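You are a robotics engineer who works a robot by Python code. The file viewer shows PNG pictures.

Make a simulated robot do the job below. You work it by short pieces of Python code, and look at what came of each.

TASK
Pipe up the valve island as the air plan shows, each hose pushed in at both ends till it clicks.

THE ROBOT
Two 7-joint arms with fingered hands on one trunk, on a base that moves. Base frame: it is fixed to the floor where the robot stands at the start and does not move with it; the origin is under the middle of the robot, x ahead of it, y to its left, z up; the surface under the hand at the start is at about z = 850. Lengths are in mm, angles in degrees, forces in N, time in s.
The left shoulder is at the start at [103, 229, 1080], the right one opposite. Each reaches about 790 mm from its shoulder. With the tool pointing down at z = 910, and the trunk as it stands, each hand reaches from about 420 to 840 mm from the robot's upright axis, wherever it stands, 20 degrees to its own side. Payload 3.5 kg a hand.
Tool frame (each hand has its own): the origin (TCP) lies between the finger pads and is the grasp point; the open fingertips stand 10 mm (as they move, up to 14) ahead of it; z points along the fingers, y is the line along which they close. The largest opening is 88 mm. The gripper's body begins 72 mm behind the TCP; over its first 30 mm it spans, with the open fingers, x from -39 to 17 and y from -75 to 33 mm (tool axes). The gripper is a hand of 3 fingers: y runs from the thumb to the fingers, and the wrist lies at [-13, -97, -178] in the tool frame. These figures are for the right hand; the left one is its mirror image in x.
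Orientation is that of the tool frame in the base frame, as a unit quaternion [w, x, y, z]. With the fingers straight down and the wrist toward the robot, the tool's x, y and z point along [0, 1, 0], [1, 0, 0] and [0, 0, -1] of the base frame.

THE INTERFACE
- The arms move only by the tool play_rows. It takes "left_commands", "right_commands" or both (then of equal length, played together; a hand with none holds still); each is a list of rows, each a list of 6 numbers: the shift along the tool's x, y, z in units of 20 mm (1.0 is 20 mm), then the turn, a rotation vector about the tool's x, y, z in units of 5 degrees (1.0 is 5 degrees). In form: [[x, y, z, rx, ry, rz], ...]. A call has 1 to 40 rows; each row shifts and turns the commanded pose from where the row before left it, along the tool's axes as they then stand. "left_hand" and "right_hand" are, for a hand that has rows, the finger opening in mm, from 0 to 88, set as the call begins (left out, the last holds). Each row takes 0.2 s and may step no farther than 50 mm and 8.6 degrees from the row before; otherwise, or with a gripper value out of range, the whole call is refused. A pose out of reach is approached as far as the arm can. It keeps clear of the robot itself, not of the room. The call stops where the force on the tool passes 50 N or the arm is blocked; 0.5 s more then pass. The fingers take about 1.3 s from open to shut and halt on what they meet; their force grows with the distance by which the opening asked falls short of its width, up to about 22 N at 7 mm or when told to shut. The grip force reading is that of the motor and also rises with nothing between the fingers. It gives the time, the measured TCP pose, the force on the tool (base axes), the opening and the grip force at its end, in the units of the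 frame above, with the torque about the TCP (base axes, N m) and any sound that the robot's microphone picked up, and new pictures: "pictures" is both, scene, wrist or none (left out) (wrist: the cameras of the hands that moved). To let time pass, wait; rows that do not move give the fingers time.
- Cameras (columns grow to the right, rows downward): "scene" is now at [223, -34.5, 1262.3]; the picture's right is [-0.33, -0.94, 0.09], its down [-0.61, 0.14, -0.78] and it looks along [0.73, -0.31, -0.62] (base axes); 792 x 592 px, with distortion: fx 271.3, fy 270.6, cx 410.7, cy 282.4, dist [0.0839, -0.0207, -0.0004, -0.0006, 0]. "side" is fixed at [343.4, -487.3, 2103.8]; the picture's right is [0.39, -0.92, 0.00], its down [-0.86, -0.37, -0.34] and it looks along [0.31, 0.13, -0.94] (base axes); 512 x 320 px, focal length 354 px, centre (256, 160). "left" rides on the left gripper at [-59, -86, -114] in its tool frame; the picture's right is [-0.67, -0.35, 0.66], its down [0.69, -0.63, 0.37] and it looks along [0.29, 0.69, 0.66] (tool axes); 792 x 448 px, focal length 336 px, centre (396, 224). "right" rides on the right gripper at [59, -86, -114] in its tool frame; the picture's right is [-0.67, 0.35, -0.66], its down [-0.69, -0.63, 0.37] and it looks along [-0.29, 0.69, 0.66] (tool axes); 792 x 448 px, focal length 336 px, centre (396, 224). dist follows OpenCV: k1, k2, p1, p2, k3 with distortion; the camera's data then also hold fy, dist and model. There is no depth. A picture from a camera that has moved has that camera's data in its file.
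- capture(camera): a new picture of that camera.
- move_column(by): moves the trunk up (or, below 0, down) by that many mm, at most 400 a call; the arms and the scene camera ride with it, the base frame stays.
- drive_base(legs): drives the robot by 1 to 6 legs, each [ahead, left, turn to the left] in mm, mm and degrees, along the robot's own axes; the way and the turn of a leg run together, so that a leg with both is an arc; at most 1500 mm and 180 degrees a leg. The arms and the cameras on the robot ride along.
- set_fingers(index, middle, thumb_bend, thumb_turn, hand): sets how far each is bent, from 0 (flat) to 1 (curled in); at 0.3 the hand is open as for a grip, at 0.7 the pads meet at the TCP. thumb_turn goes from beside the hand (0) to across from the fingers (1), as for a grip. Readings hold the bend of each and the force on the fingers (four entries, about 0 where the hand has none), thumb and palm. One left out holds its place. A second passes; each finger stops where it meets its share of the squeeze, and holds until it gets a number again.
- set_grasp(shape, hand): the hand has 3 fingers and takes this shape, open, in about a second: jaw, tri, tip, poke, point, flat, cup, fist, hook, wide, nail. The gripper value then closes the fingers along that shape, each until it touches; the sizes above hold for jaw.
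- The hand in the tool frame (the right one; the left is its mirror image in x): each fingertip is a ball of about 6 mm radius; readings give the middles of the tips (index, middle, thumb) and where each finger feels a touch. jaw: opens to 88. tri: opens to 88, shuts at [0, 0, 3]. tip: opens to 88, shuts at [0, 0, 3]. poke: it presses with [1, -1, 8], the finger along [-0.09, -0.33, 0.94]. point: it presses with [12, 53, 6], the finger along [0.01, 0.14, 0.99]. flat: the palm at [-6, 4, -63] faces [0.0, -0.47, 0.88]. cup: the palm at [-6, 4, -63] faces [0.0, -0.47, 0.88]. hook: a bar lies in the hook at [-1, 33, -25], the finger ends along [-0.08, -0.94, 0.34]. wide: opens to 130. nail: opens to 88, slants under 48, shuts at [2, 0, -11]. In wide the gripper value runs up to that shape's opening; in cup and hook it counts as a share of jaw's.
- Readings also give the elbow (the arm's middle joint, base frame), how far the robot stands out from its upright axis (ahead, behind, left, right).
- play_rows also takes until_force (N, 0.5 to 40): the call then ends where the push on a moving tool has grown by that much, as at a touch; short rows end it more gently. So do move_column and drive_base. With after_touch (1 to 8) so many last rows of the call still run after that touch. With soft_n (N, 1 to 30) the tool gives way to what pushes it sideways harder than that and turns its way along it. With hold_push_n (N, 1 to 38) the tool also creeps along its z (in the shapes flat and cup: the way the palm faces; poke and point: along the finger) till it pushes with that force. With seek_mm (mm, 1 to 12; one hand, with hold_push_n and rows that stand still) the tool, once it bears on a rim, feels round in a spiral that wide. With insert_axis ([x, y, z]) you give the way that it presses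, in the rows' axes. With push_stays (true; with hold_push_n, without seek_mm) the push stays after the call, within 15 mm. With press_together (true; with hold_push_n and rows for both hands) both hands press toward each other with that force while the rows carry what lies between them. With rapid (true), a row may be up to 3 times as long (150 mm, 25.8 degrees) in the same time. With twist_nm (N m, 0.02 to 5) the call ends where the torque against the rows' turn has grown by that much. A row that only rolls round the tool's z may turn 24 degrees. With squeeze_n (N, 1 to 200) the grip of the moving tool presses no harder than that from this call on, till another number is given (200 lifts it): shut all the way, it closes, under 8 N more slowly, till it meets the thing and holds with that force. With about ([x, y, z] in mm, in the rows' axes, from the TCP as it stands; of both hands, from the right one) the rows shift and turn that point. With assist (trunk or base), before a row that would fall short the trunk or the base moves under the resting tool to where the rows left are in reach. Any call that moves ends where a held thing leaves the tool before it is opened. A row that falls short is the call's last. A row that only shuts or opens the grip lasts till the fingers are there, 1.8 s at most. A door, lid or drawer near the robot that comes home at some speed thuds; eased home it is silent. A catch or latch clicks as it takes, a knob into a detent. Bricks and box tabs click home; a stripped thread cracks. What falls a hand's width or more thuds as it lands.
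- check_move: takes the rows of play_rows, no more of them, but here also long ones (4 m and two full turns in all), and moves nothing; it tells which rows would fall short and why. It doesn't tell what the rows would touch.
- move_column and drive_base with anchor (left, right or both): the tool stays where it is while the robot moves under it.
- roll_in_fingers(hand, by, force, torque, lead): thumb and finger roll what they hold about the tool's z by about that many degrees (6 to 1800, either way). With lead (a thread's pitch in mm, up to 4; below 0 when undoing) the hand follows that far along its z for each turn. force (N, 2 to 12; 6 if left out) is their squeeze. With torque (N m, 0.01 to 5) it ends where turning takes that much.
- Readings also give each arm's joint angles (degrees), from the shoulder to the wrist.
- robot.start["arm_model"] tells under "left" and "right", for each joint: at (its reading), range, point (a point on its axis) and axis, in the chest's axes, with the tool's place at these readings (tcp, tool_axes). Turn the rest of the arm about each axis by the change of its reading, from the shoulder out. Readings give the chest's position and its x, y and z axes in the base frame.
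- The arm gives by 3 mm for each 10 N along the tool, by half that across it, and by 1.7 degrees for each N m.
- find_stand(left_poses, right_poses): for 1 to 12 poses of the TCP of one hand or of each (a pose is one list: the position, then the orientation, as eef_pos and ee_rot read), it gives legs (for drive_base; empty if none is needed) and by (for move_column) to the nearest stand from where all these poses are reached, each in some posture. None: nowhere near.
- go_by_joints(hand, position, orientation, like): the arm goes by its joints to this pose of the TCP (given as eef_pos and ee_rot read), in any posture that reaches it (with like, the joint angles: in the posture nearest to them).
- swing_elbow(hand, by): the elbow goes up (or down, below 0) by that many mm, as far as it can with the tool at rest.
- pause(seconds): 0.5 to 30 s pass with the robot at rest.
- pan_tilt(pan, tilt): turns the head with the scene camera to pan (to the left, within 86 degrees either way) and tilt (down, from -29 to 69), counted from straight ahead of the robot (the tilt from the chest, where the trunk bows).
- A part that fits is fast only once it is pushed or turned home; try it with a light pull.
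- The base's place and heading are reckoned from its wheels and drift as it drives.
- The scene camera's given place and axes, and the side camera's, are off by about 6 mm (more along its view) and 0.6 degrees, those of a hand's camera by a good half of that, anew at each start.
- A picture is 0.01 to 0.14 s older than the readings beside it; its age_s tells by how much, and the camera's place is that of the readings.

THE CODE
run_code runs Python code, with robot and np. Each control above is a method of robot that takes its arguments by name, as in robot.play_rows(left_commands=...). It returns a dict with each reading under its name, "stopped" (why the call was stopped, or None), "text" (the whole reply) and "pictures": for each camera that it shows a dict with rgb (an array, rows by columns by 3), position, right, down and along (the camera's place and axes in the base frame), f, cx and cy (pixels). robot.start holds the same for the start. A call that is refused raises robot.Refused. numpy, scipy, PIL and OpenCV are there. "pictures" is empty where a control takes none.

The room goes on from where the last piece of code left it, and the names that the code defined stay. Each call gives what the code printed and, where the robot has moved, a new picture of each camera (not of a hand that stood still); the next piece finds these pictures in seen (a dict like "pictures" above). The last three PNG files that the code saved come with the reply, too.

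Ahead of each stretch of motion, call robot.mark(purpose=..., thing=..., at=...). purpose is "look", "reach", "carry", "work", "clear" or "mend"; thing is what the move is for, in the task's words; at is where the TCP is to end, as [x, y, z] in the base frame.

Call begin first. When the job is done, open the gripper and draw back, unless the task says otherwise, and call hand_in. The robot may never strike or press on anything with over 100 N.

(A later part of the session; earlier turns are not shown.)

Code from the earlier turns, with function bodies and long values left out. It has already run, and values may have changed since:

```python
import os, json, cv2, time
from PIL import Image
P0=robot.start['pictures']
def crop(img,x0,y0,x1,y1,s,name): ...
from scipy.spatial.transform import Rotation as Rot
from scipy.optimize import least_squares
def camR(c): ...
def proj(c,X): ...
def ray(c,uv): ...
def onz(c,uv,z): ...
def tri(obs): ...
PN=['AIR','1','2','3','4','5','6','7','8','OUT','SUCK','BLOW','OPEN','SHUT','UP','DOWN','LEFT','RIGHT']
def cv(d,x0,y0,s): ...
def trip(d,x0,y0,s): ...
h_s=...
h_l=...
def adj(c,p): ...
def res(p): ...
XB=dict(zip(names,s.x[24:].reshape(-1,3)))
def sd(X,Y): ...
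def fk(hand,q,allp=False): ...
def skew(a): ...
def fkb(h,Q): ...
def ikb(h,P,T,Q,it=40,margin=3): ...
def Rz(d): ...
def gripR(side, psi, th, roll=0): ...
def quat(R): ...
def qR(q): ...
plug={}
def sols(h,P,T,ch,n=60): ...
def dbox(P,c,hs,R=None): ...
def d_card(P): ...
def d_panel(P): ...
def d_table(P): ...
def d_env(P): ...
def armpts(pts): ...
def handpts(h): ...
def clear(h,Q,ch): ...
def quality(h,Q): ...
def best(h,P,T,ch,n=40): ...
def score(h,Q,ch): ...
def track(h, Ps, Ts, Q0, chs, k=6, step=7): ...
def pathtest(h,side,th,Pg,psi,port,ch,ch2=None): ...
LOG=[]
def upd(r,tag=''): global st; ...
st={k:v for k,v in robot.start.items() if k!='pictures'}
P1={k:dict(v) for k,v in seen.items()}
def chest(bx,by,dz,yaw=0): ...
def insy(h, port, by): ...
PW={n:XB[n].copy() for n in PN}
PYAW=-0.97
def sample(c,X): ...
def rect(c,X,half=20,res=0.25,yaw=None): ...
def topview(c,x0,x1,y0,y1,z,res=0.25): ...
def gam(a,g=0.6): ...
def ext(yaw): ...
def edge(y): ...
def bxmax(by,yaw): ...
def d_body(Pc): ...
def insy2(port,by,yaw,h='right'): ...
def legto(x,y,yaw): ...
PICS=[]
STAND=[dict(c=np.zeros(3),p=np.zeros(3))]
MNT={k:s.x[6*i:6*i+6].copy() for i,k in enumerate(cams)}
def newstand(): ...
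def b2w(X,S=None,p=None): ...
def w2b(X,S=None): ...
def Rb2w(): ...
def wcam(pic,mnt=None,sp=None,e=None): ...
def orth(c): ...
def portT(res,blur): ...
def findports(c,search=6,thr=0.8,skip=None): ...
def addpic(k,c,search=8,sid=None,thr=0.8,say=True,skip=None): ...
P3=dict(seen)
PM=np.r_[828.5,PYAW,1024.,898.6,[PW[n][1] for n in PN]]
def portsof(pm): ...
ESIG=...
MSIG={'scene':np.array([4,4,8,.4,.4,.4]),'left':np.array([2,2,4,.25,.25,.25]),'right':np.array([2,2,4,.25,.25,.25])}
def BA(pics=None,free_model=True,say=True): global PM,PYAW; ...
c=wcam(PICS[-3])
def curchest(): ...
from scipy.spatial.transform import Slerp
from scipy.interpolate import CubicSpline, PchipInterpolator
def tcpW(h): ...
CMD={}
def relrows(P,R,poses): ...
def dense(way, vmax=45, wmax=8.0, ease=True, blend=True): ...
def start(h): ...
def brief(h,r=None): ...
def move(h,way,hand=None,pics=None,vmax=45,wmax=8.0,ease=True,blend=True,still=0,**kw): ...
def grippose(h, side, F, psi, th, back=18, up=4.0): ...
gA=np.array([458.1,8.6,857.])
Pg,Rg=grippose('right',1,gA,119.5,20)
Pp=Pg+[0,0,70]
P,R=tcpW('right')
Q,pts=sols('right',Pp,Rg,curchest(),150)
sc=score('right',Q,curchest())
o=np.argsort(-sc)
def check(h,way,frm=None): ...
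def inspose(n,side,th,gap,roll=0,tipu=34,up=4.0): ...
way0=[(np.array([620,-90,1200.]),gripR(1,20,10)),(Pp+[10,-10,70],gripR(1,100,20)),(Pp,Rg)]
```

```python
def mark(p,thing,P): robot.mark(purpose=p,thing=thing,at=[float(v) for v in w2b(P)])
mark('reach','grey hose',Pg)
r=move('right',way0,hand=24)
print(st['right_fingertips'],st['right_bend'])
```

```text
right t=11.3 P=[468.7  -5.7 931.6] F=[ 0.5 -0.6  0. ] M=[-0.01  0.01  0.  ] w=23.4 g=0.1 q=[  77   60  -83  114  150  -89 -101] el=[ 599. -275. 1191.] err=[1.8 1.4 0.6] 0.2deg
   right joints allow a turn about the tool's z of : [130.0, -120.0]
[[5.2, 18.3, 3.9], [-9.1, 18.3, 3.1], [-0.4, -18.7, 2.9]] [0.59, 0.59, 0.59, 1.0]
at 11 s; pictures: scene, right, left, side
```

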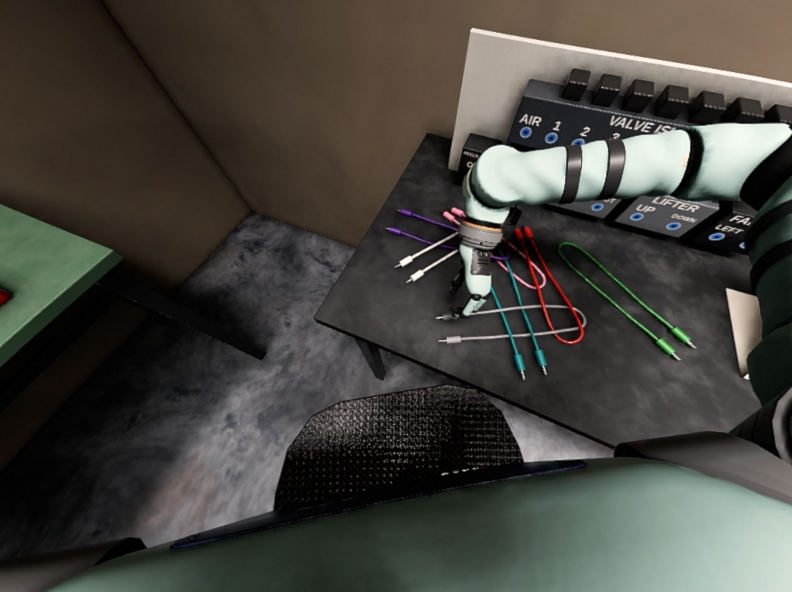

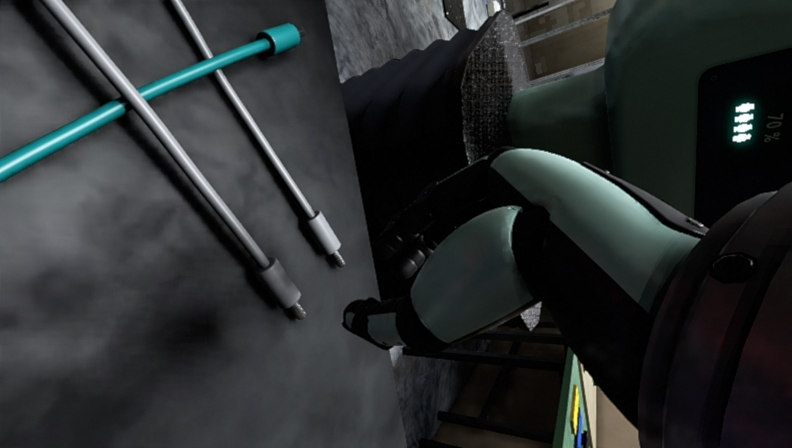

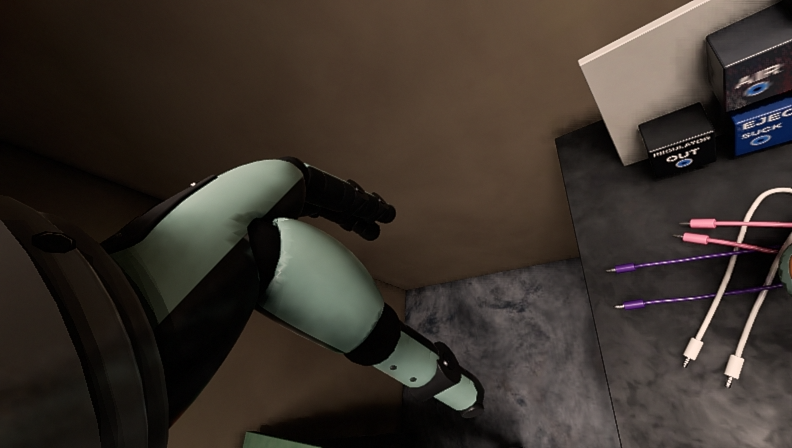

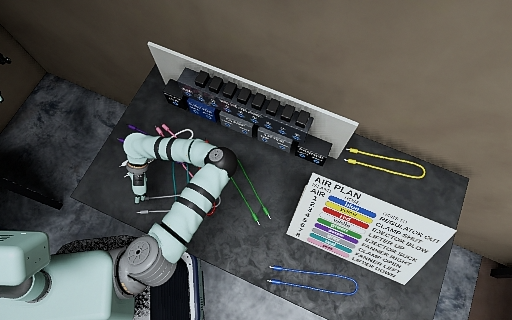

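```python
SR,SL,TR,TL=6.5,28.,3.,16.
def axis(psi,pit=0): return np.array([np.cos(np.radians(psi))*np.cos(np.radians(pit)),np.sin(np.radians(psi))*np.cos(np.radians(pit)),np.sin(np.radians(pit))])
def basis(a):
    e1=np.cross([0,0,1.],a); e1/=np.linalg.norm(e1); return e1,np.cross(a,e1)
def outline(c,F,a,R,u0,u1,ns=8,nc=7):
    # silhouette samples of a cylinder as (u,phi,kind), in a fixed order
    e1,e2=basis(a); v=c['position']-F; w=v-(v@a)*a; d=np.linalg.norm(w); w/=d; t=np.cross(a,w); al=np.arccos(R/d); ua=v@a
    pts=[];nrm=[];kind=[]
    for sg in (1,-1):
        n=w*np.cos(al)+sg*t*np.sin(al)
        for u in np.linspace(u0,u1,ns+2)[1:-1]: pts.append(F+u*a+R*n); nrm.append(a); kind.append('s')
    for u,sgn,kd in ((u0,-1,'r'),(u1,1,'f')):
        vis=(ua-u)*sgn>0
        ph=np.linspace(al,2*np.pi-al,nc+2)[1:-1] if vis else np.linspace(-al,al,nc+2)[1:-1]
        for p in ph: pts.append(F+u*a+R*(w*np.cos(p)+t*np.sin(p))); nrm.append(-w*np.sin(p)+t*np.cos(p)); kind.append(kd)
    return np.array(pts),np.array(nrm),np.array(kind)
def drawplug(c,F,a,box=None,s=8,g=0.6,extra=None,half=45):
    m=proj(c,F-6*a)[0]; hw=int(max(12,half*c['f']/((F-c['position'])@c['along']))); x0,y0=int(m[0]-hw),int(m[1]-hw); s=max(2,int(500/(2*hw)))
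    im=cv2.copyMakeBorder(gam(c['rgb'],g),300,300,300,300,cv2.BORDER_CONSTANT)[y0+300:y0+300+2*hw,x0+300:x0+300+2*hw]; im=cv2.resize(im,None,fx=s,fy=s,interpolation=cv2.INTER_CUBIC)
    for R,u0,u1,col in ((SR,-SL,0,(0,255,0)),(TR,0,TL,(255,0,255))):
        for p in proj(c,outline(c,F,a,R,u0,u1)[0]): cv2.circle(im,tuple(int(v) for v in ((p-[x0,y0])*s).round()),1,col,-1)
    if extra is not None:
        for p in proj(c,extra): cv2.drawMarker(im,tuple(int(v) for v in ((p-[x0,y0])*s).round()),(255,255,0),cv2.MARKER_CROSS,7,1)
    return cv2.resize(im,(500,500),interpolation=cv2.INTER_CUBIC)
def edges(c,F,a,rng_,mask=None,stem=False):
    if 'lab' not in c: c['lab']=cv2.GaussianBlur(gam(c['rgb'],0.7).astype(np.float32),(0,0),0.5)
    X,Tn,kind=outline(c,F,a,SR,-SL,0); uv=proj(c,X); tg=proj(c,X+0.1*Tn)-uv; n=np.stack([tg[:,1],-tg[:,0]],1); n/=np.linalg.norm(n,axis=1)[:,None]
    n*=np.sign(((uv-proj(c,F-SL/2*a))*n).sum(1))[:,None]
    ts=np.arange(-rng_-1,rng_+1.01,0.25); G=(uv[:,None]+ts[None,:,None]*n[:,None]-0.5).astype(np.float32)
    V=cv2.remap(c['lab'],G[...,0],G[...,1],cv2.INTER_CUBIC); gr=np.linalg.norm(V[:,4:]-V[:,:-4],axis=2); tt=ts[2:-2]
    j=(gr*np.exp(-0.5*(tt/(1.2*rng_))**2)).argmax(1); j=np.clip(j,1,len(tt)-2); i=np.arange(len(j)); den=gr[i,j-1]-2*gr[i,j]+gr[i,j+1]
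    off=tt[j]+0.25*np.clip(0.5*(gr[i,j-1]-gr[i,j+1])/np.where(np.abs(den)<1e-6,1e-6,den),-1,1); w=np.clip(gr[i,j]/20,0,1)
    for u,sg,kd in((0,TL,'f'),(-SL,-20,'r')):
        p0,p1=proj(c,[F+u*a,F+(u+sg)*a]); d=p1-p0; t=np.clip(((uv-p0)@d)/(d@d),0,1); dist=np.linalg.norm(uv-p0-t[:,None]*d,axis=1)
        w[(kind==kd)&(dist<3.6*c['f']/((F-c['position'])@c['along']))]=0
    if mask is not None: w=w*mask(uv,X)
    return uv+off[:,None]*n,n,w
def fitplug(cs,F,psi,pit=0,zsig=2.,pitsig=1.,z0=None,rngs=(5,3,2,1.5,1.5),masks=None,camsig=None,say=True):
    x=np.r_[F,psi,pit,np.zeros(2*len(cs))]; z0=F[2] if z0 is None else z0
    camsig=camsig or [0.5 if 'dist' in c else 1.0*c['f']/np.linalg.norm(F-c['position']) for c in cs]
    for rg in rngs:
        E=[]
        for i,c in enumerate(cs):
            c2=c; c['cx']+=x[5+2*i]; c['cy']+=x[6+2*i]
            E.append(edges(c,x[:3],axis(x[3],x[4]),min(rg,max(1.2,3.5*c['f']/np.linalg.norm(F-c['position']))),masks[i] if masks else None)); c['cx']-=x[5+2*i]; c['cy']-=x[6+2*i]
        def f(y):
            a=axis(y[3],y[4]); r=[[(y[2]-z0)/zsig,(y[4]-pit)/pitsig]]
            for i,(c,(uv,n,w)) in enumerate(zip(cs,E)):
                e=((proj(c,outline(c,y[:3],a,SR,-SL,0)[0])+y[5+2*i:7+2*i]-uv)*n).sum(1); r.append(w*np.sign(e)*np.sqrt(np.log1p((e/.5)**2))*.7); r.append(y[5+2*i:7+2*i]/camsig[i])
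            return np.concatenate(r)
        x=least_squares(f,x).x
    if say: print('plug',x[:3].round(1),'psi %.1f pit %.1f'%(x[3],x[4]),'cam shifts',x[5:].round(1))
    return x[:3],x[3],x[4]
def handcam(h,c=None,P=None,R=None):
    # camera from a TCP pose (world) and the fitted mount
    c=dict(c or seen[h]); sg=1 if h=='right' else -1
    if P is None: P,R=tcpW(h)
    c['position']=P+R@CAMP[h]; c['right'],c['down'],c['along']=CAMR[h]@R.T; c.pop('lab',None); return adj(c,MNT[h])
CAMP={'right':np.array([59,-86,-114.]),'left':np.array([-59,-86,-114.])}
CAMR={}
for h in CAMP:
    M=np.mean([camR(p['c'])@qR(p['st'][h+'_ee_rot']) for p in PICS[:7] if p['k']==h and p['c']['position'][2]>1500]+[camR(P0[h])@qR(robot.start[h+'_ee_rot']),camR(P3[h])@qR(LOG[2][1][h+'_ee_rot'])],0); U,_,Vt=np.linalg.svd(M); CAMR[h]=U@Vt
pw=addpic('right',seen['right']); cw=wcam(pw)
cs=[cw,wcam(PICS[8]),wcam(PICS[0]),wcam(PICS[2])]
print([p['k'] for p in PICS])
F0=tri([(cw,(289,297)),(cs[2],h_s['greyA_f']),(cs[3],h_l['greyA_f'])]); print(F0)
F,psi,pit=fitplug(cs,F0[0],119.5,zsig=5)
Image.fromarray(np.hstack([drawplug(c,F,axis(psi,pit)) for c in cs])).save('a.png')
crop(gam(cw['rgb'],.5),240,200,460,380,6,'b.png')
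print(CMD['right'][0],tcpW('right')[0],handcam('right')['position'],cw['position'])
```

```text
right no ports
['scene', 'right', 'left', 'side', 'scene', 'left', 'right', 'scene', 'scene', 'left', 'right', 'right']
(array([460.75,   6.45, 854.96]), [array([1.2, 2.6]), array([0.4, 0.7]), array([ 0.2, -1.2])])
plug [459.9   7.4 858.2] psi 118.8 pit -0.5 cam shifts [ 0.  -1.1  0.  -0.1 -0.1 -0.2 -0.1  0.4]
[466.96  -7.07 931.  ] [468.73  -5.7  931.6 ] [ 589.84  -42.96 1018.89] [ 590.8   -43.28 1018.05]
at 11 s; pictures: a.png, b.png
```

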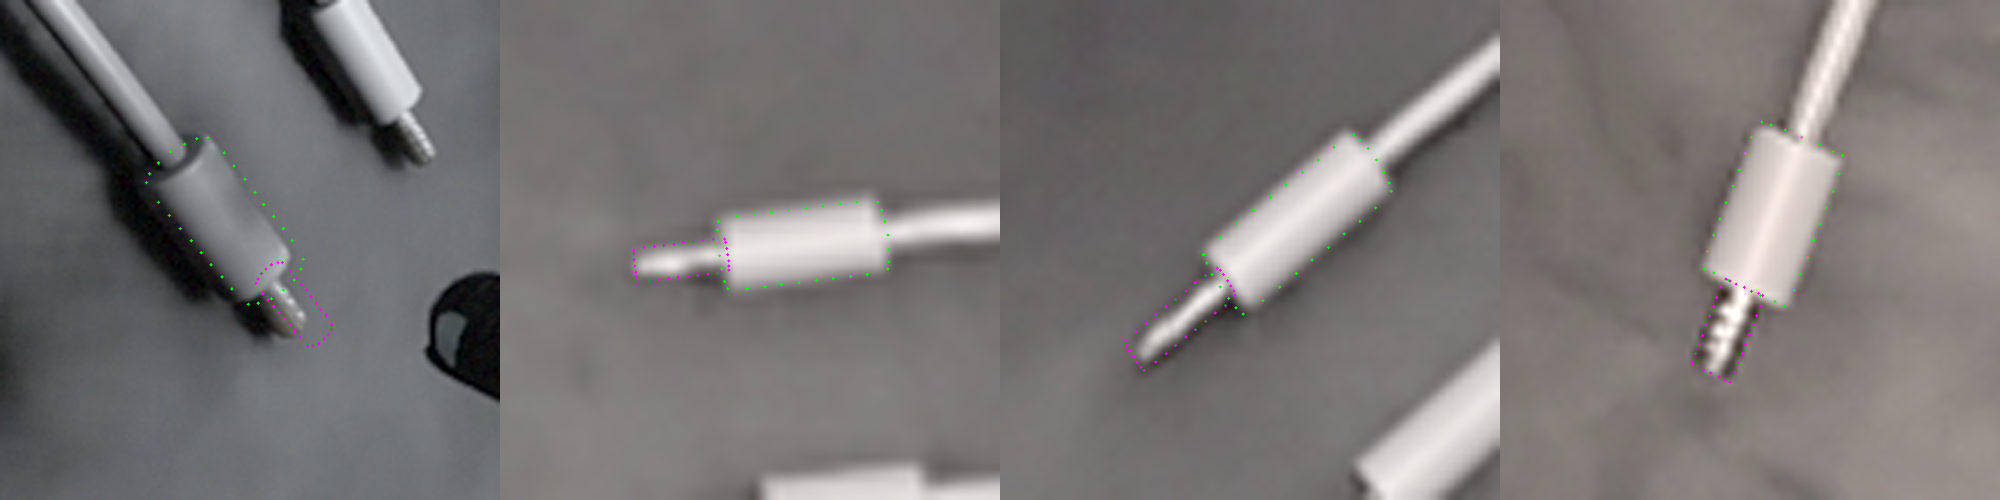

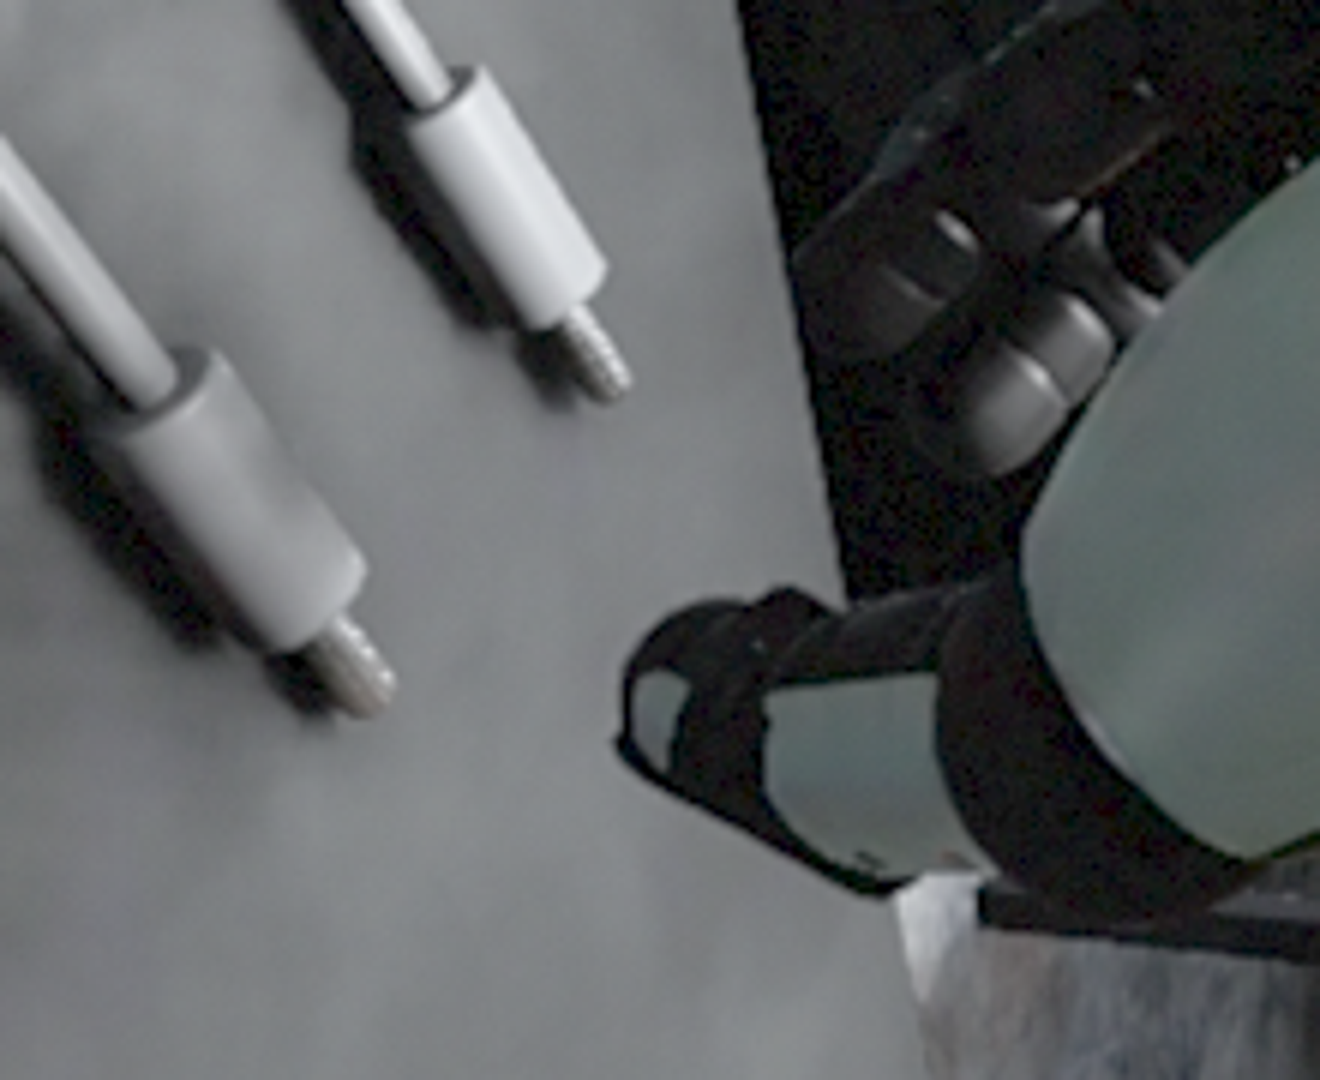

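```python
def wtip(X,Y): return np.array([240+X/6,200+Y/6])
def fitplug(cs,F,psi,pit=0,zsig=2.,pitsig=5.,z0=None,rngs=(5,3,2,1.5,1.5),masks=None,camsig=None,say=True,pts=(),prior=None):
    x=np.r_[F,psi,pit,np.zeros(2*len(cs))]; z0=F[2] if z0 is None else z0
    camsig=camsig or [0.5 if 'dist' in c else 1.0*c['f']/np.linalg.norm(F-c['position']) for c in cs]
    for it,rg in enumerate(((None,) if pts else ())+tuple(rngs)):
        E=[]
        for i,c in enumerate(cs):
            if rg is None: break
            c['cx']+=x[5+2*i]; c['cy']+=x[6+2*i]
            E.append(edges(c,x[:3],axis(x[3],x[4]),min(rg,max(1.2,3.5*c['f']/np.linalg.norm(F-c['position']))),masks[i] if masks else None)); c['cx']-=x[5+2*i]; c['cy']-=x[6+2*i]
        def f(y):
            a=axis(y[3],y[4]); r=[[(y[2]-z0)/zsig,(y[4]-pit)/pitsig,(y[3]-psi)/15],(y[:2]-F[:2])/8,y[5:]/np.repeat(camsig,2)]
            for i,(c,(uv,n,w)) in enumerate(zip(cs,E)):
                e=((proj(c,outline(c,y[:3],a,SR,-SL,0)[0])+y[5+2*i:7+2*i]-uv)*n).sum(1); r.append(w*np.sign(e)*np.sqrt(np.log1p((e/.5)**2))*.9)
            for i,u,p,sg in pts: r.append((proj(cs[i],y[:3]+u*a)[0]+y[5+2*i:7+2*i]-p)/sg)
            if prior: r.append(prior(y[:3],a))
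            return np.concatenate(r)
        x=least_squares(f,x).x
    if say: print('plug',x[:3].round(1),'psi %.1f pit %.1f'%(x[3],x[4]),'cam shifts',x[5:].round(1))
    return x[:3],x[3],x[4]
F,psi,pit=fitplug(cs,F,119.5,-5,zsig=5,pts=[(0,-SL,wtip(150,393),1.),(0,TL-1,wtip(370,692),1.)])
Fb,psib,pitb=fitplug(cs,XB['greyB_f'],117,-5,zsig=5,pts=[(0,-SL,wtip(437,97),1.),(0,TL-1,wtip(614,386),1.)])
Image.fromarray(np.vstack([np.hstack([drawplug(c,F,axis(psi,pit),half=30) for c in cs[:3]]),np.hstack([drawplug(c,Fb,axis(psib,pitb),half=30) for c in cs[:3]])])).save('a.png')
P,R=tcpW('right'); tips=P+np.array(st['right_fingertips'])@R.T
im=cv2.resize(gam(cw['rgb'],.4)[200:380,300:480],None,fx=6,fy=6,interpolation=cv2.INTER_CUBIC); ch_=handcam('right')
for t_ in tips:
    p=(proj(ch_,t_)[0]-[300,200])*6; cv2.circle(im,tuple(int(v) for v in p),int(6*6*336/((t_-ch_['position'])@ch_['along'])),(255,255,0),1)
Image.fromarray(im).save('b.png')
```

```text
plug [460.7   7.2 855.5] psi 118.4 pit -5.4 cam shifts [-0.4 -1.5 -0.  -0.1 -0.1 -0.4  0.   0.7]
plug [417.3 -13.4 855.3] psi 117.5 pit -1.6 cam shifts [ 0.1 -1.2  0.  -0.1 -0.3 -0.3  0.1  0.5]
at 11 s; pictures: a.png, b.png
```

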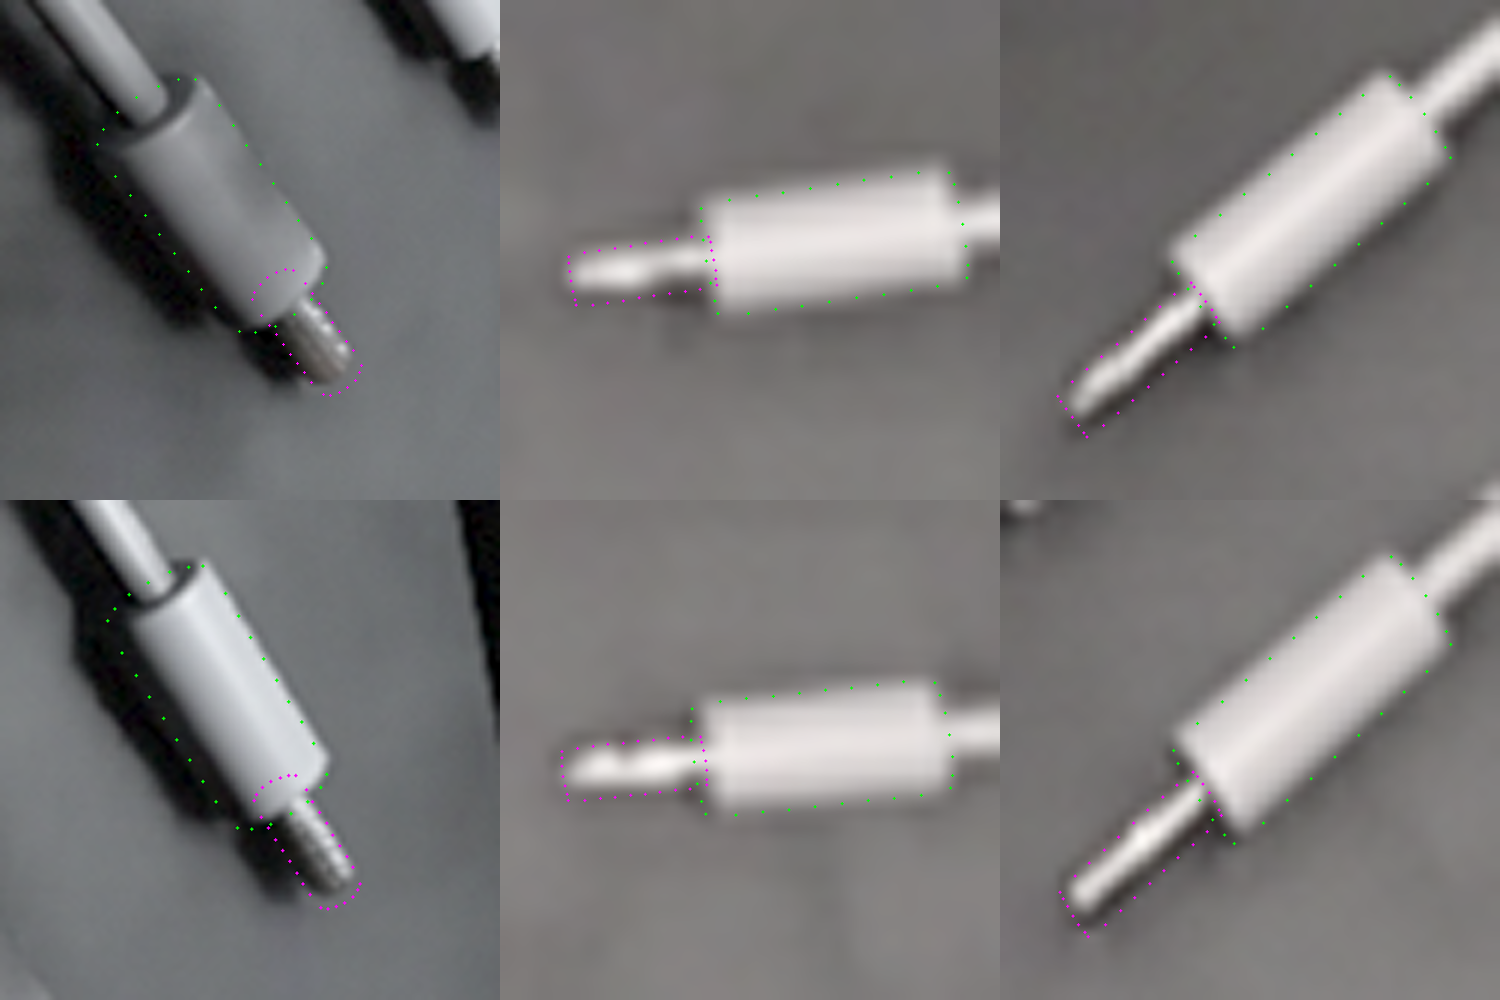

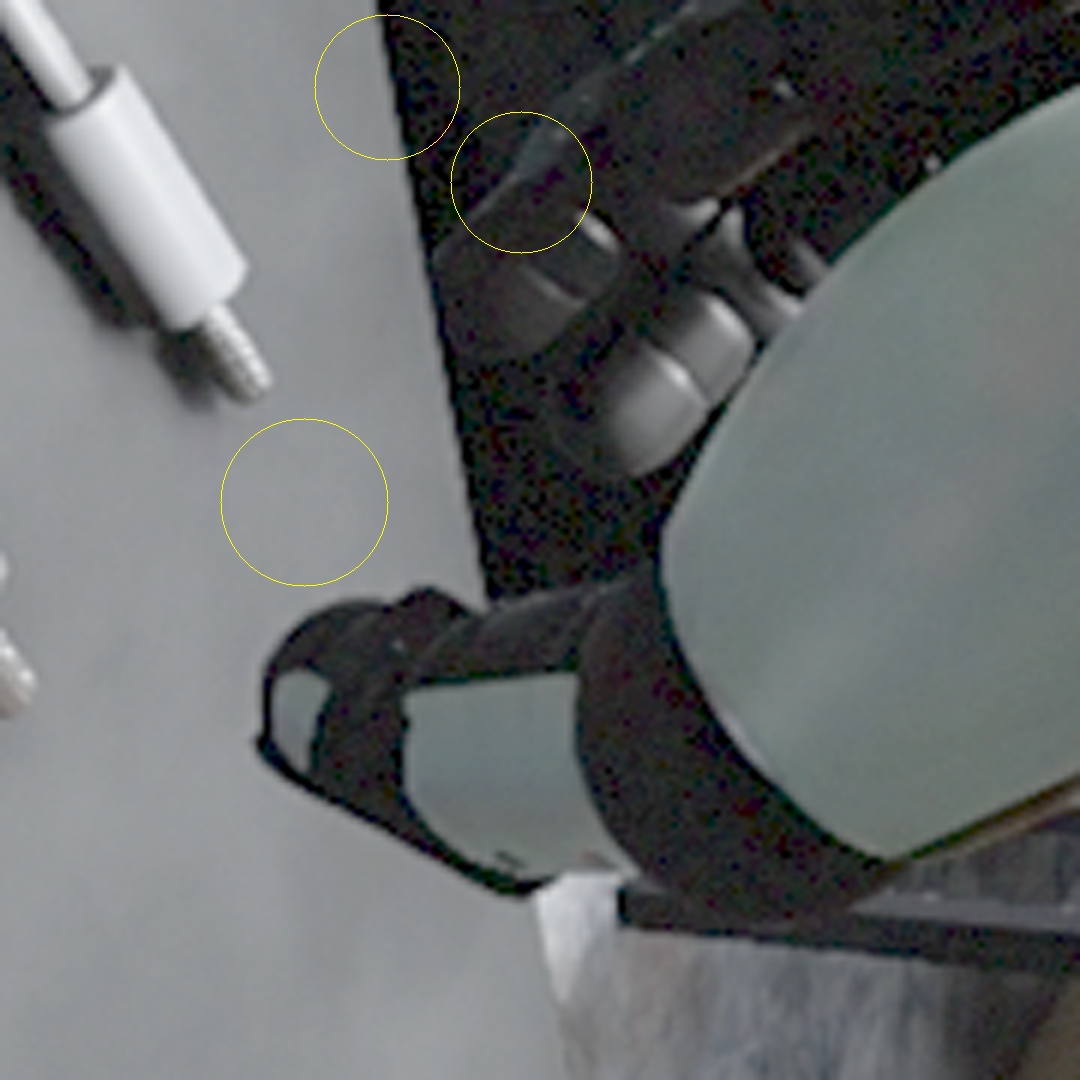

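```python
for h in CAMP:
    Ms=[camR(P0[h])@qR(robot.start[h+'_ee_rot']),camR(P1[h])@qR(LOG[0][1][h+'_ee_rot']),camR(P3[h])@qR(LOG[2][1][h+'_ee_rot']),camR(seen[h])@qR(st[h+'_ee_rot'])]
    U,_,Vt=np.linalg.svd(np.mean(Ms,0)); CAMR[h]=U@Vt; print(np.round(CAMR[h]*1000))
M_=np.diag([-1,1,1.]); avg=(CAMR['right']+M_@CAMR['left']@M_)/2; U,_,Vt=np.linalg.svd(avg); CAMR['right']=U@Vt; CAMR['left']=M_@CAMR['right']@M_
def showtips(h,c=None,name='b.png',box=(300,200,480,380)):
    P,R=tcpW(h); tips=P+np.array(st[h+'_fingertips'])@R.T; ch_=handcam(h,c)
    im=cv2.resize(gam(ch_['rgb'],.45)[box[1]:box[3],box[0]:box[2]],None,fx=6,fy=6,interpolation=cv2.INTER_CUBIC)
    for t_ in tips:
        p=(proj(ch_,t_)[0]-box[:2])*6; cv2.circle(im,tuple(int(v) for v in p),int(6*6*336/((t_-ch_['position'])@ch_['along'])),(255,255,0),1)
    Image.fromarray(im).save(name)
showtips('right')
print(handcam('right')['position'],cw['position'])
```

```text
[[-670.  348. -655.]
 [-685. -630.  366.]
 [-285.  694.  661.]]
[[-670. -348.  656.]
 [ 685. -630.  365.]
 [ 286.  694.  660.]]
[ 589.48  -43.04 1018.93] [ 590.8   -43.28 1018.05]
at 11 s; pictures: b.png
```

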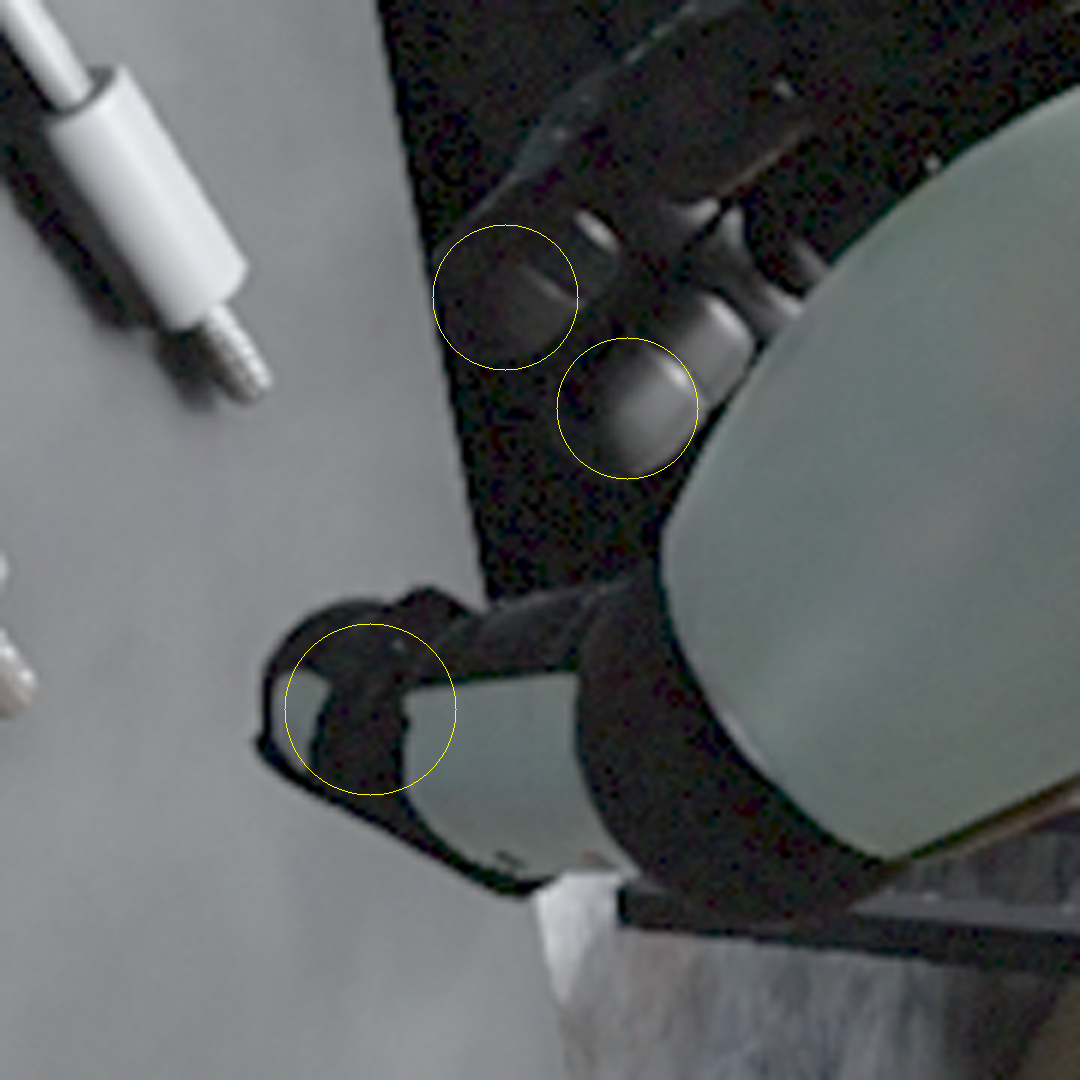

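```python
def sync(h,c=None,k=0.6):
    P,R=tcpW(h)
    if c is not None:
        P=(P+b2w(c['position'])-R@CAMP[h])/2; R2=Rb2w()@camR(orth(c)).T@CAMR[h]; R=Rot.from_matrix([R,R2]).mean().as_matrix()
    if h in CMD:
        P=CMD[h][0]+k*(P-CMD[h][0]); R=Rot.from_matrix([CMD[h][1],R]).mean([1-k,k]).as_matrix()
    CMD[h]=(P,R); return P,R
sync('right',seen['right'],0.8)
Pg,Rg=grippose('right',1,F,psi,20); Pg[2]=866
r=move('right',[(Pg+[0,0,25],Rg),(Pg,Rg)],vmax=25)
r=move('right',[(Pg-[0,0,11],Rg)],vmax=1.0,ease=False,until_force=2)
print(r['text'])
```

```text
right t=12.6 P=[469.9  -6.8 867.3] F=[-0.4  0.7  0.1] M=[-0.02  0.02  0.  ] w=23.4 g=0.0 q=[  69   56  -84  109  141  -85 -106] el=[ 593. -275. 1142.] err=[0.7 1.8 1.3] 0.4deg
   right joints allow a turn about the tool's z of : [190.0, -190.0]
right t=14.6 P=[469.1  -7.3 863.9] F=[-0.1  0.2  0.7] M=[ 0.02  0.02 -0.02] w=23.3 g=0.0 q=[  68   55  -84  108  141  -85 -106] el=[ 592. -274. 1139.] err=[-0.1  1.3  8.9] 0.4deg
  STOPPED: stopped in row 8 (right hand): the force on the tool changed by as much as was asked; the commanded pose now lies on the row's line, as far along as the tool got
   right_touch : [[7.4, 19.7, 10.0], None, None]
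   right joints allow a turn about the tool's z of : [270.0, -190.0]
   stopped in row 8 (right hand) : the force on the tool changed by as much as was asked; the commanded pose now lies on the row's line, as far along as the tool got
t: 14.6
left_eef_pos: [526.4, 202.4, 1414.9]
left_ee_rot: [-0.001, 0.504, 0.864, 0.0]
left_ft_force: [-0.9, 0.6, 0.6]
left_moment: [0.01, 0.03, 0.03]
left_gripper_width: 87.7
left_grip_force: 0.0
left_shape: jaw
left_bend: [0.3, 0.3, 0.3, 0.97]
left_finger forces: [0.1, 0.1, 0.1, 0.0, 0.0, 0.1]
left_fingertips: [[-5.0, 49.1, 1.5], [8.8, 50.0, 3.1], [-1.1, -49.8, 0.5]]
left_joint angles: [145.0, 42.9, -85.7, 67.4, 143.3, -114.8, 93.9]
left_elbow: [209.6, 288.4, 1465.1]
right_eef_pos: [468.8, -9.0, 863.9]
right_ee_rot: [-0.092, 0.846, -0.503, -0.15]
right_ft_force: [-0.1, 0.2, 0.7]
right_moment: [0.02, 0.02, -0.02]
right_gripper_width: 23.3
right_grip_force: 0.0
right_shape: jaw
right_bend: [0.59, 0.59, 0.59, 1.0]
right_finger forces: [1.0, 0.0, 0.0, 0.1, 0.0, 0.0]
right_fingertips: [[4.8, 18.0, 2.8], [-9.1, 18.3, 3.1], [-0.4, -18.7, 2.9]]
right_touch: [[7.4, 19.7, 10.0], -, -]
right_joint angles: [68.2, 55.3, -84.0, 108.4, 140.6, -84.8, -106.1]
right_elbow: [591.2, -276.2, 1139.1]
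right joints allow a turn about the tool's z of: [270.0, -190.0]
trunk travel left (down, up): [-270.0, 184.0]
robot x, y, heading: [136.7, -46.5, 29.3]
stands out: [531.0, 253.0, 328.0, 489.0]
chest position: [135.1, -51.6, 1194.2]
chest axes: [[0.8669, 0.4895, -0.0942], [-0.4916, 0.8708, 0.0006], [0.0823, 0.0457, 0.9956]]
head pan, tilt: [-8.0, 56.0]
stopped in row 8 (right hand): the force on the tool changed by as much as was asked; the commanded pose now lies on the row's line, as far along as the tool got
at 15 s; pictures: scene, right, side
```

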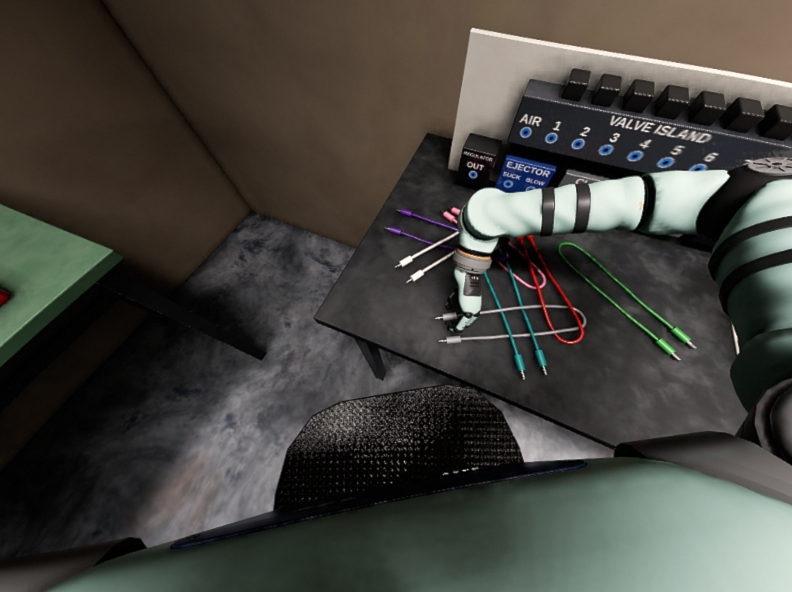

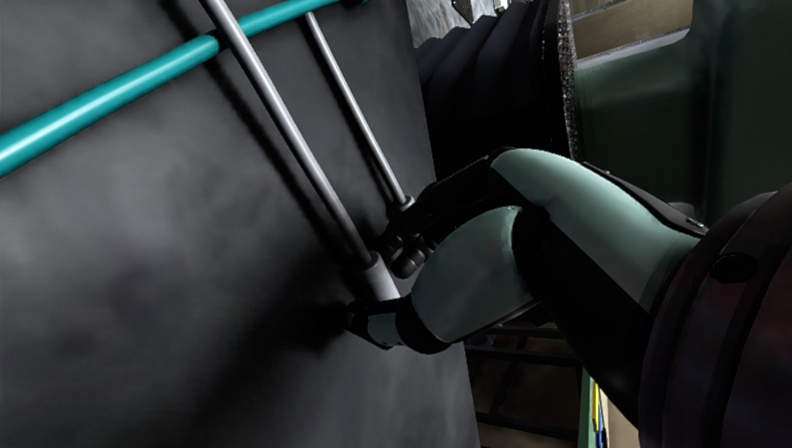

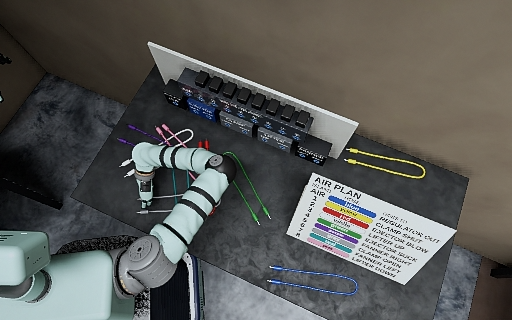

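```python
sync('right',seen['right']); print(CMD['right'][0], b2w(seen['right']['position'])-tcpW('right')[1]@CAMP['right'])
P,R=CMD['right']; ch_=handcam('right',None,P,R)
tips=P+np.array(st['right_fingertips'])@R.T
Image.fromarray(cv2.resize(drawplug(ch_,F,axis(psi,pit),extra=tips,half=32,g=.45),(1000,1000))).save('a.png')
print('plug front in tool',R.T@(F-P),'axis',R.T@axis(psi,pit))
```

```text
[469.65  -7.32 862.75] [470.17  -7.35 861.59]
plug front in tool [-13.51   0.96  12.71] axis [-0.9  -0.    0.43]
at 15 s; pictures: a.png
```

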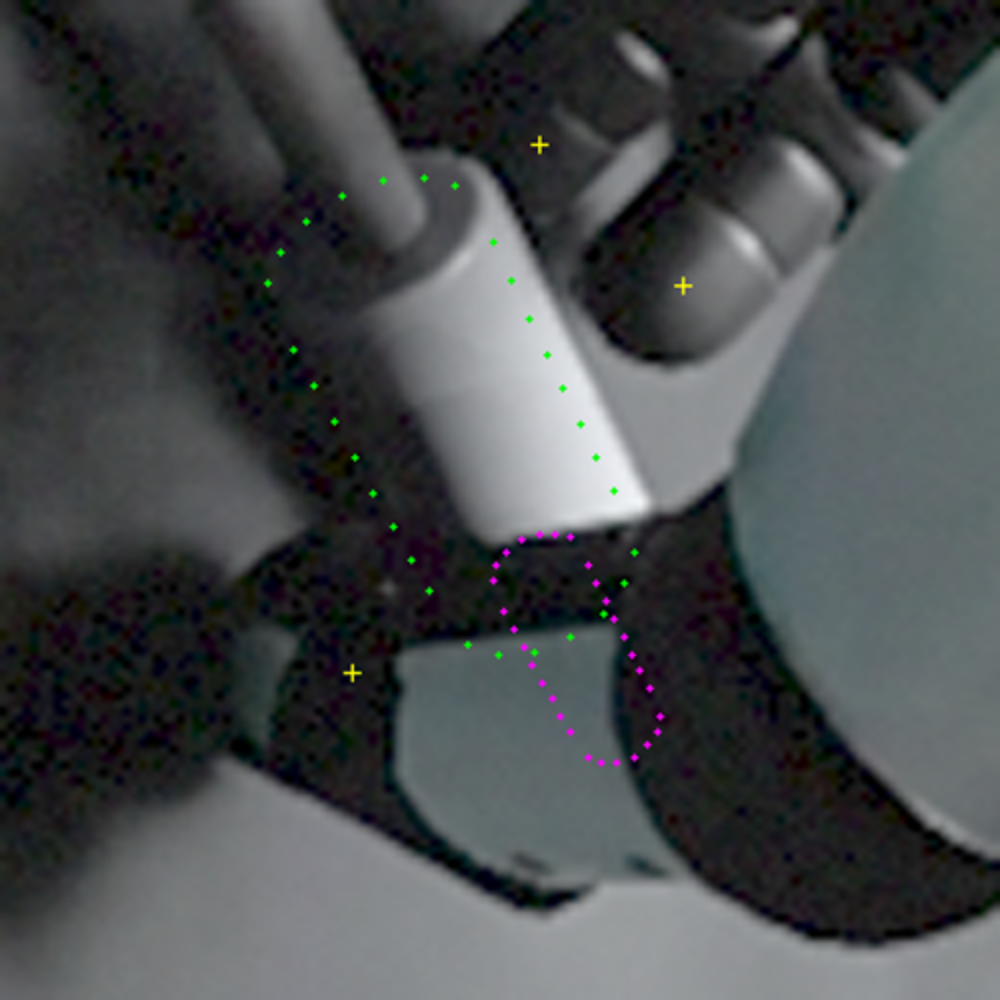

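```python
P,R=CMD['right']
r=move('right',[(P-[0,0,1.5],R)],hand=0,still=4)
def fing(h): print('  tips',st[h+'_fingertips'],'ff',st[h+'_finger forces'],'touch',st.get(h+'_touch'))
fing('right')
r=robot.capture(camera='right'); c=r['pictures']['right'] if 'pictures' in r else r
crop(gam(c['rgb'],.45),320,215,460,355,7,'a.png')
```

```text
right t=16.1 P=[468.3  -5.8 862.8] F=[-0.6  1.6  6.3] M=[-0.02  0.04 -0.06] w=5.2 g=22.1 q=[  68   55  -84  108  141  -85 -106] el=[ 592. -274. 1139.] err=[-1.3  1.5  1.6] 0.2deg
   left_mean force : [0.04, -0.04, -0.14]
   right_mean force : [-1.09, -0.52, 4.82]
   right_touch : [[7.9, 7.2, 5.1], [-9.1, 5.8, 7.6], [1.3, -6.9, 2.6]]
   right joints allow a turn about the tool's z of : [270.0, -190.0]
  tips [[6.3, 9.1, 3.9], [-8.3, 8.9, 2.4], [-0.2, -9.5, 2.4]] ff [18.0, 7.0, 0.0, 0.0, 22.1, 0.0] touch [[7.9, 7.2, 5.1], [-9.1, 5.8, 7.6], [1.3, -6.9, 2.6]]
at 16 s; pictures: scene, right, side, a.png
```

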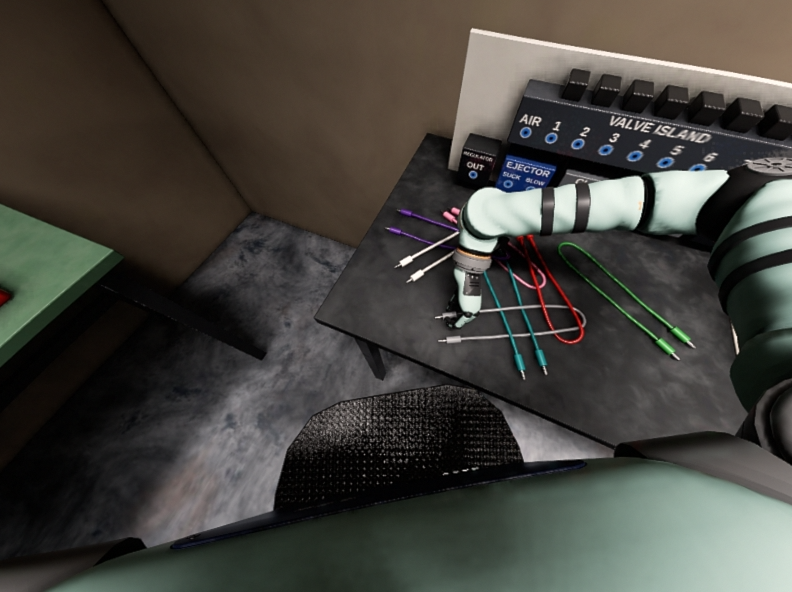

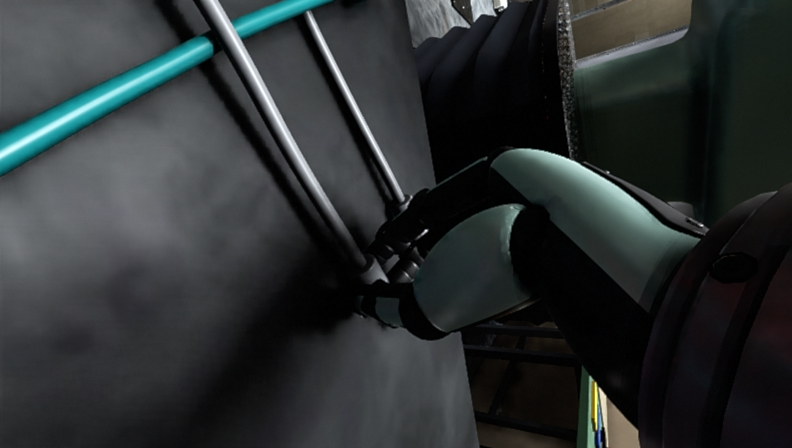

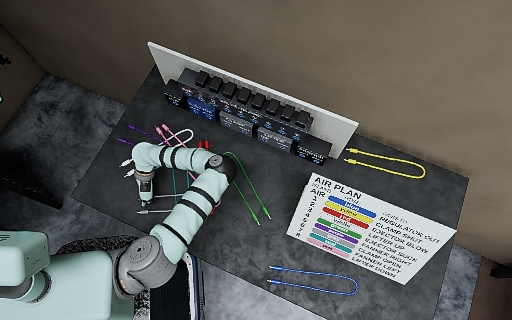

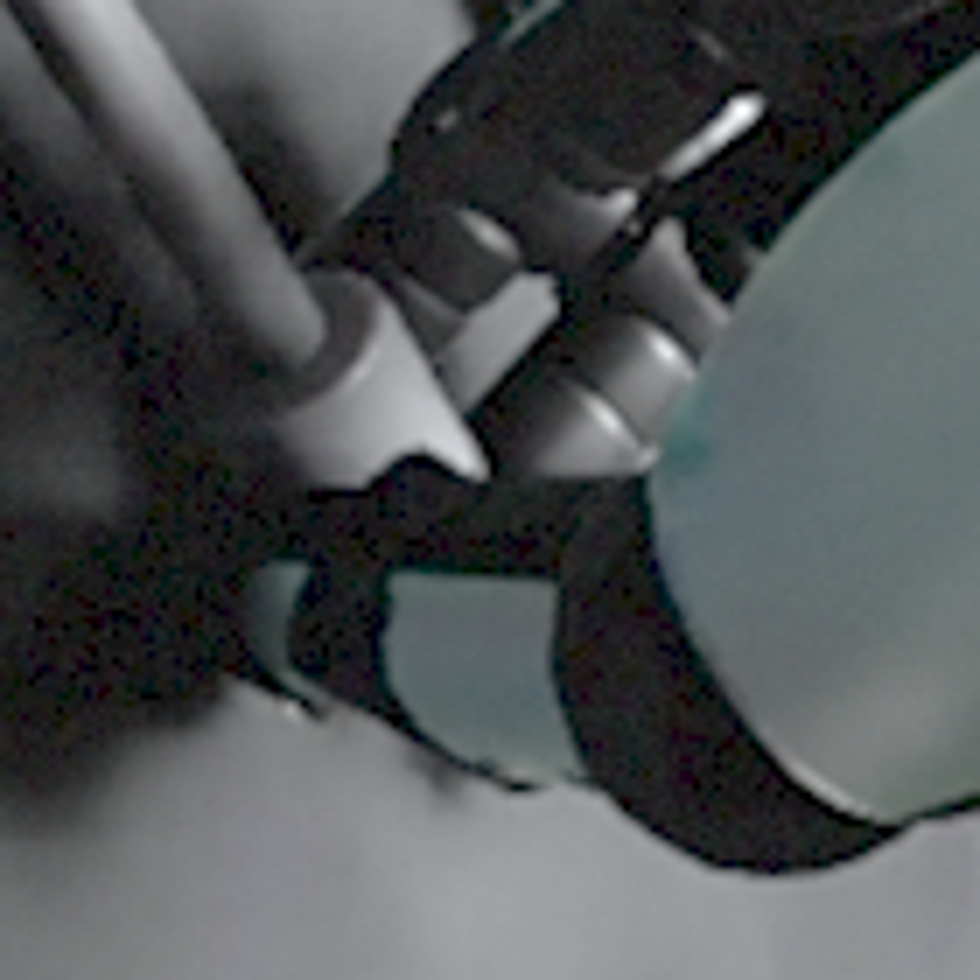

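```python
Pi,Ri=inspose('OPEN',1,20,25)
mark('carry','grey hose',Pi)
P,R=CMD['right']
r=move('right',[(P+[0,0,25],R),(P+[35,-25,90],gripR(1,100,20)),(np.array([620,-110,990.]),gripR(1,50,20))],vmax=30)
fing('right')
crop(gam(robot.capture(camera='right')['pictures']['right']['rgb'],.45),320,215,460,355,7,'a.png')
```

```text
right t=18.4 P=[557.8 -67.7 979. ] F=[-0.4  0.5  1. ] M=[0.01 0.   0.02] w=0.1 g=21.9 q=[ 70  87 -76 118 153 -70 -93] el=[ 545. -403. 1234.] err=[-62.2  42.3 -11. ] 24.5deg
  STOPPED: stopped in row 10 (right hand): the held thing left the tool; the commanded pose is now the measured one
   right joints allow a turn about the tool's z of : [70.0, -140.0]
   heard : thud
   stopped in row 10 (right hand) : the held thing left the tool; the commanded pose is now the measured one
  tips [[5.0, 3.0, 4.9], [-9.1, 2.2, 3.2], [0.6, -2.3, 1.6]] ff [0.0, 0.1, 0.1, 0.0, 0.1, 0.0] touch [[7.9, 7.2, 5.1], [-9.1, 5.8, 7.6], [1.3, -6.9, 2.6]]
at 19 s; pictures: scene, right, side, a.png
```

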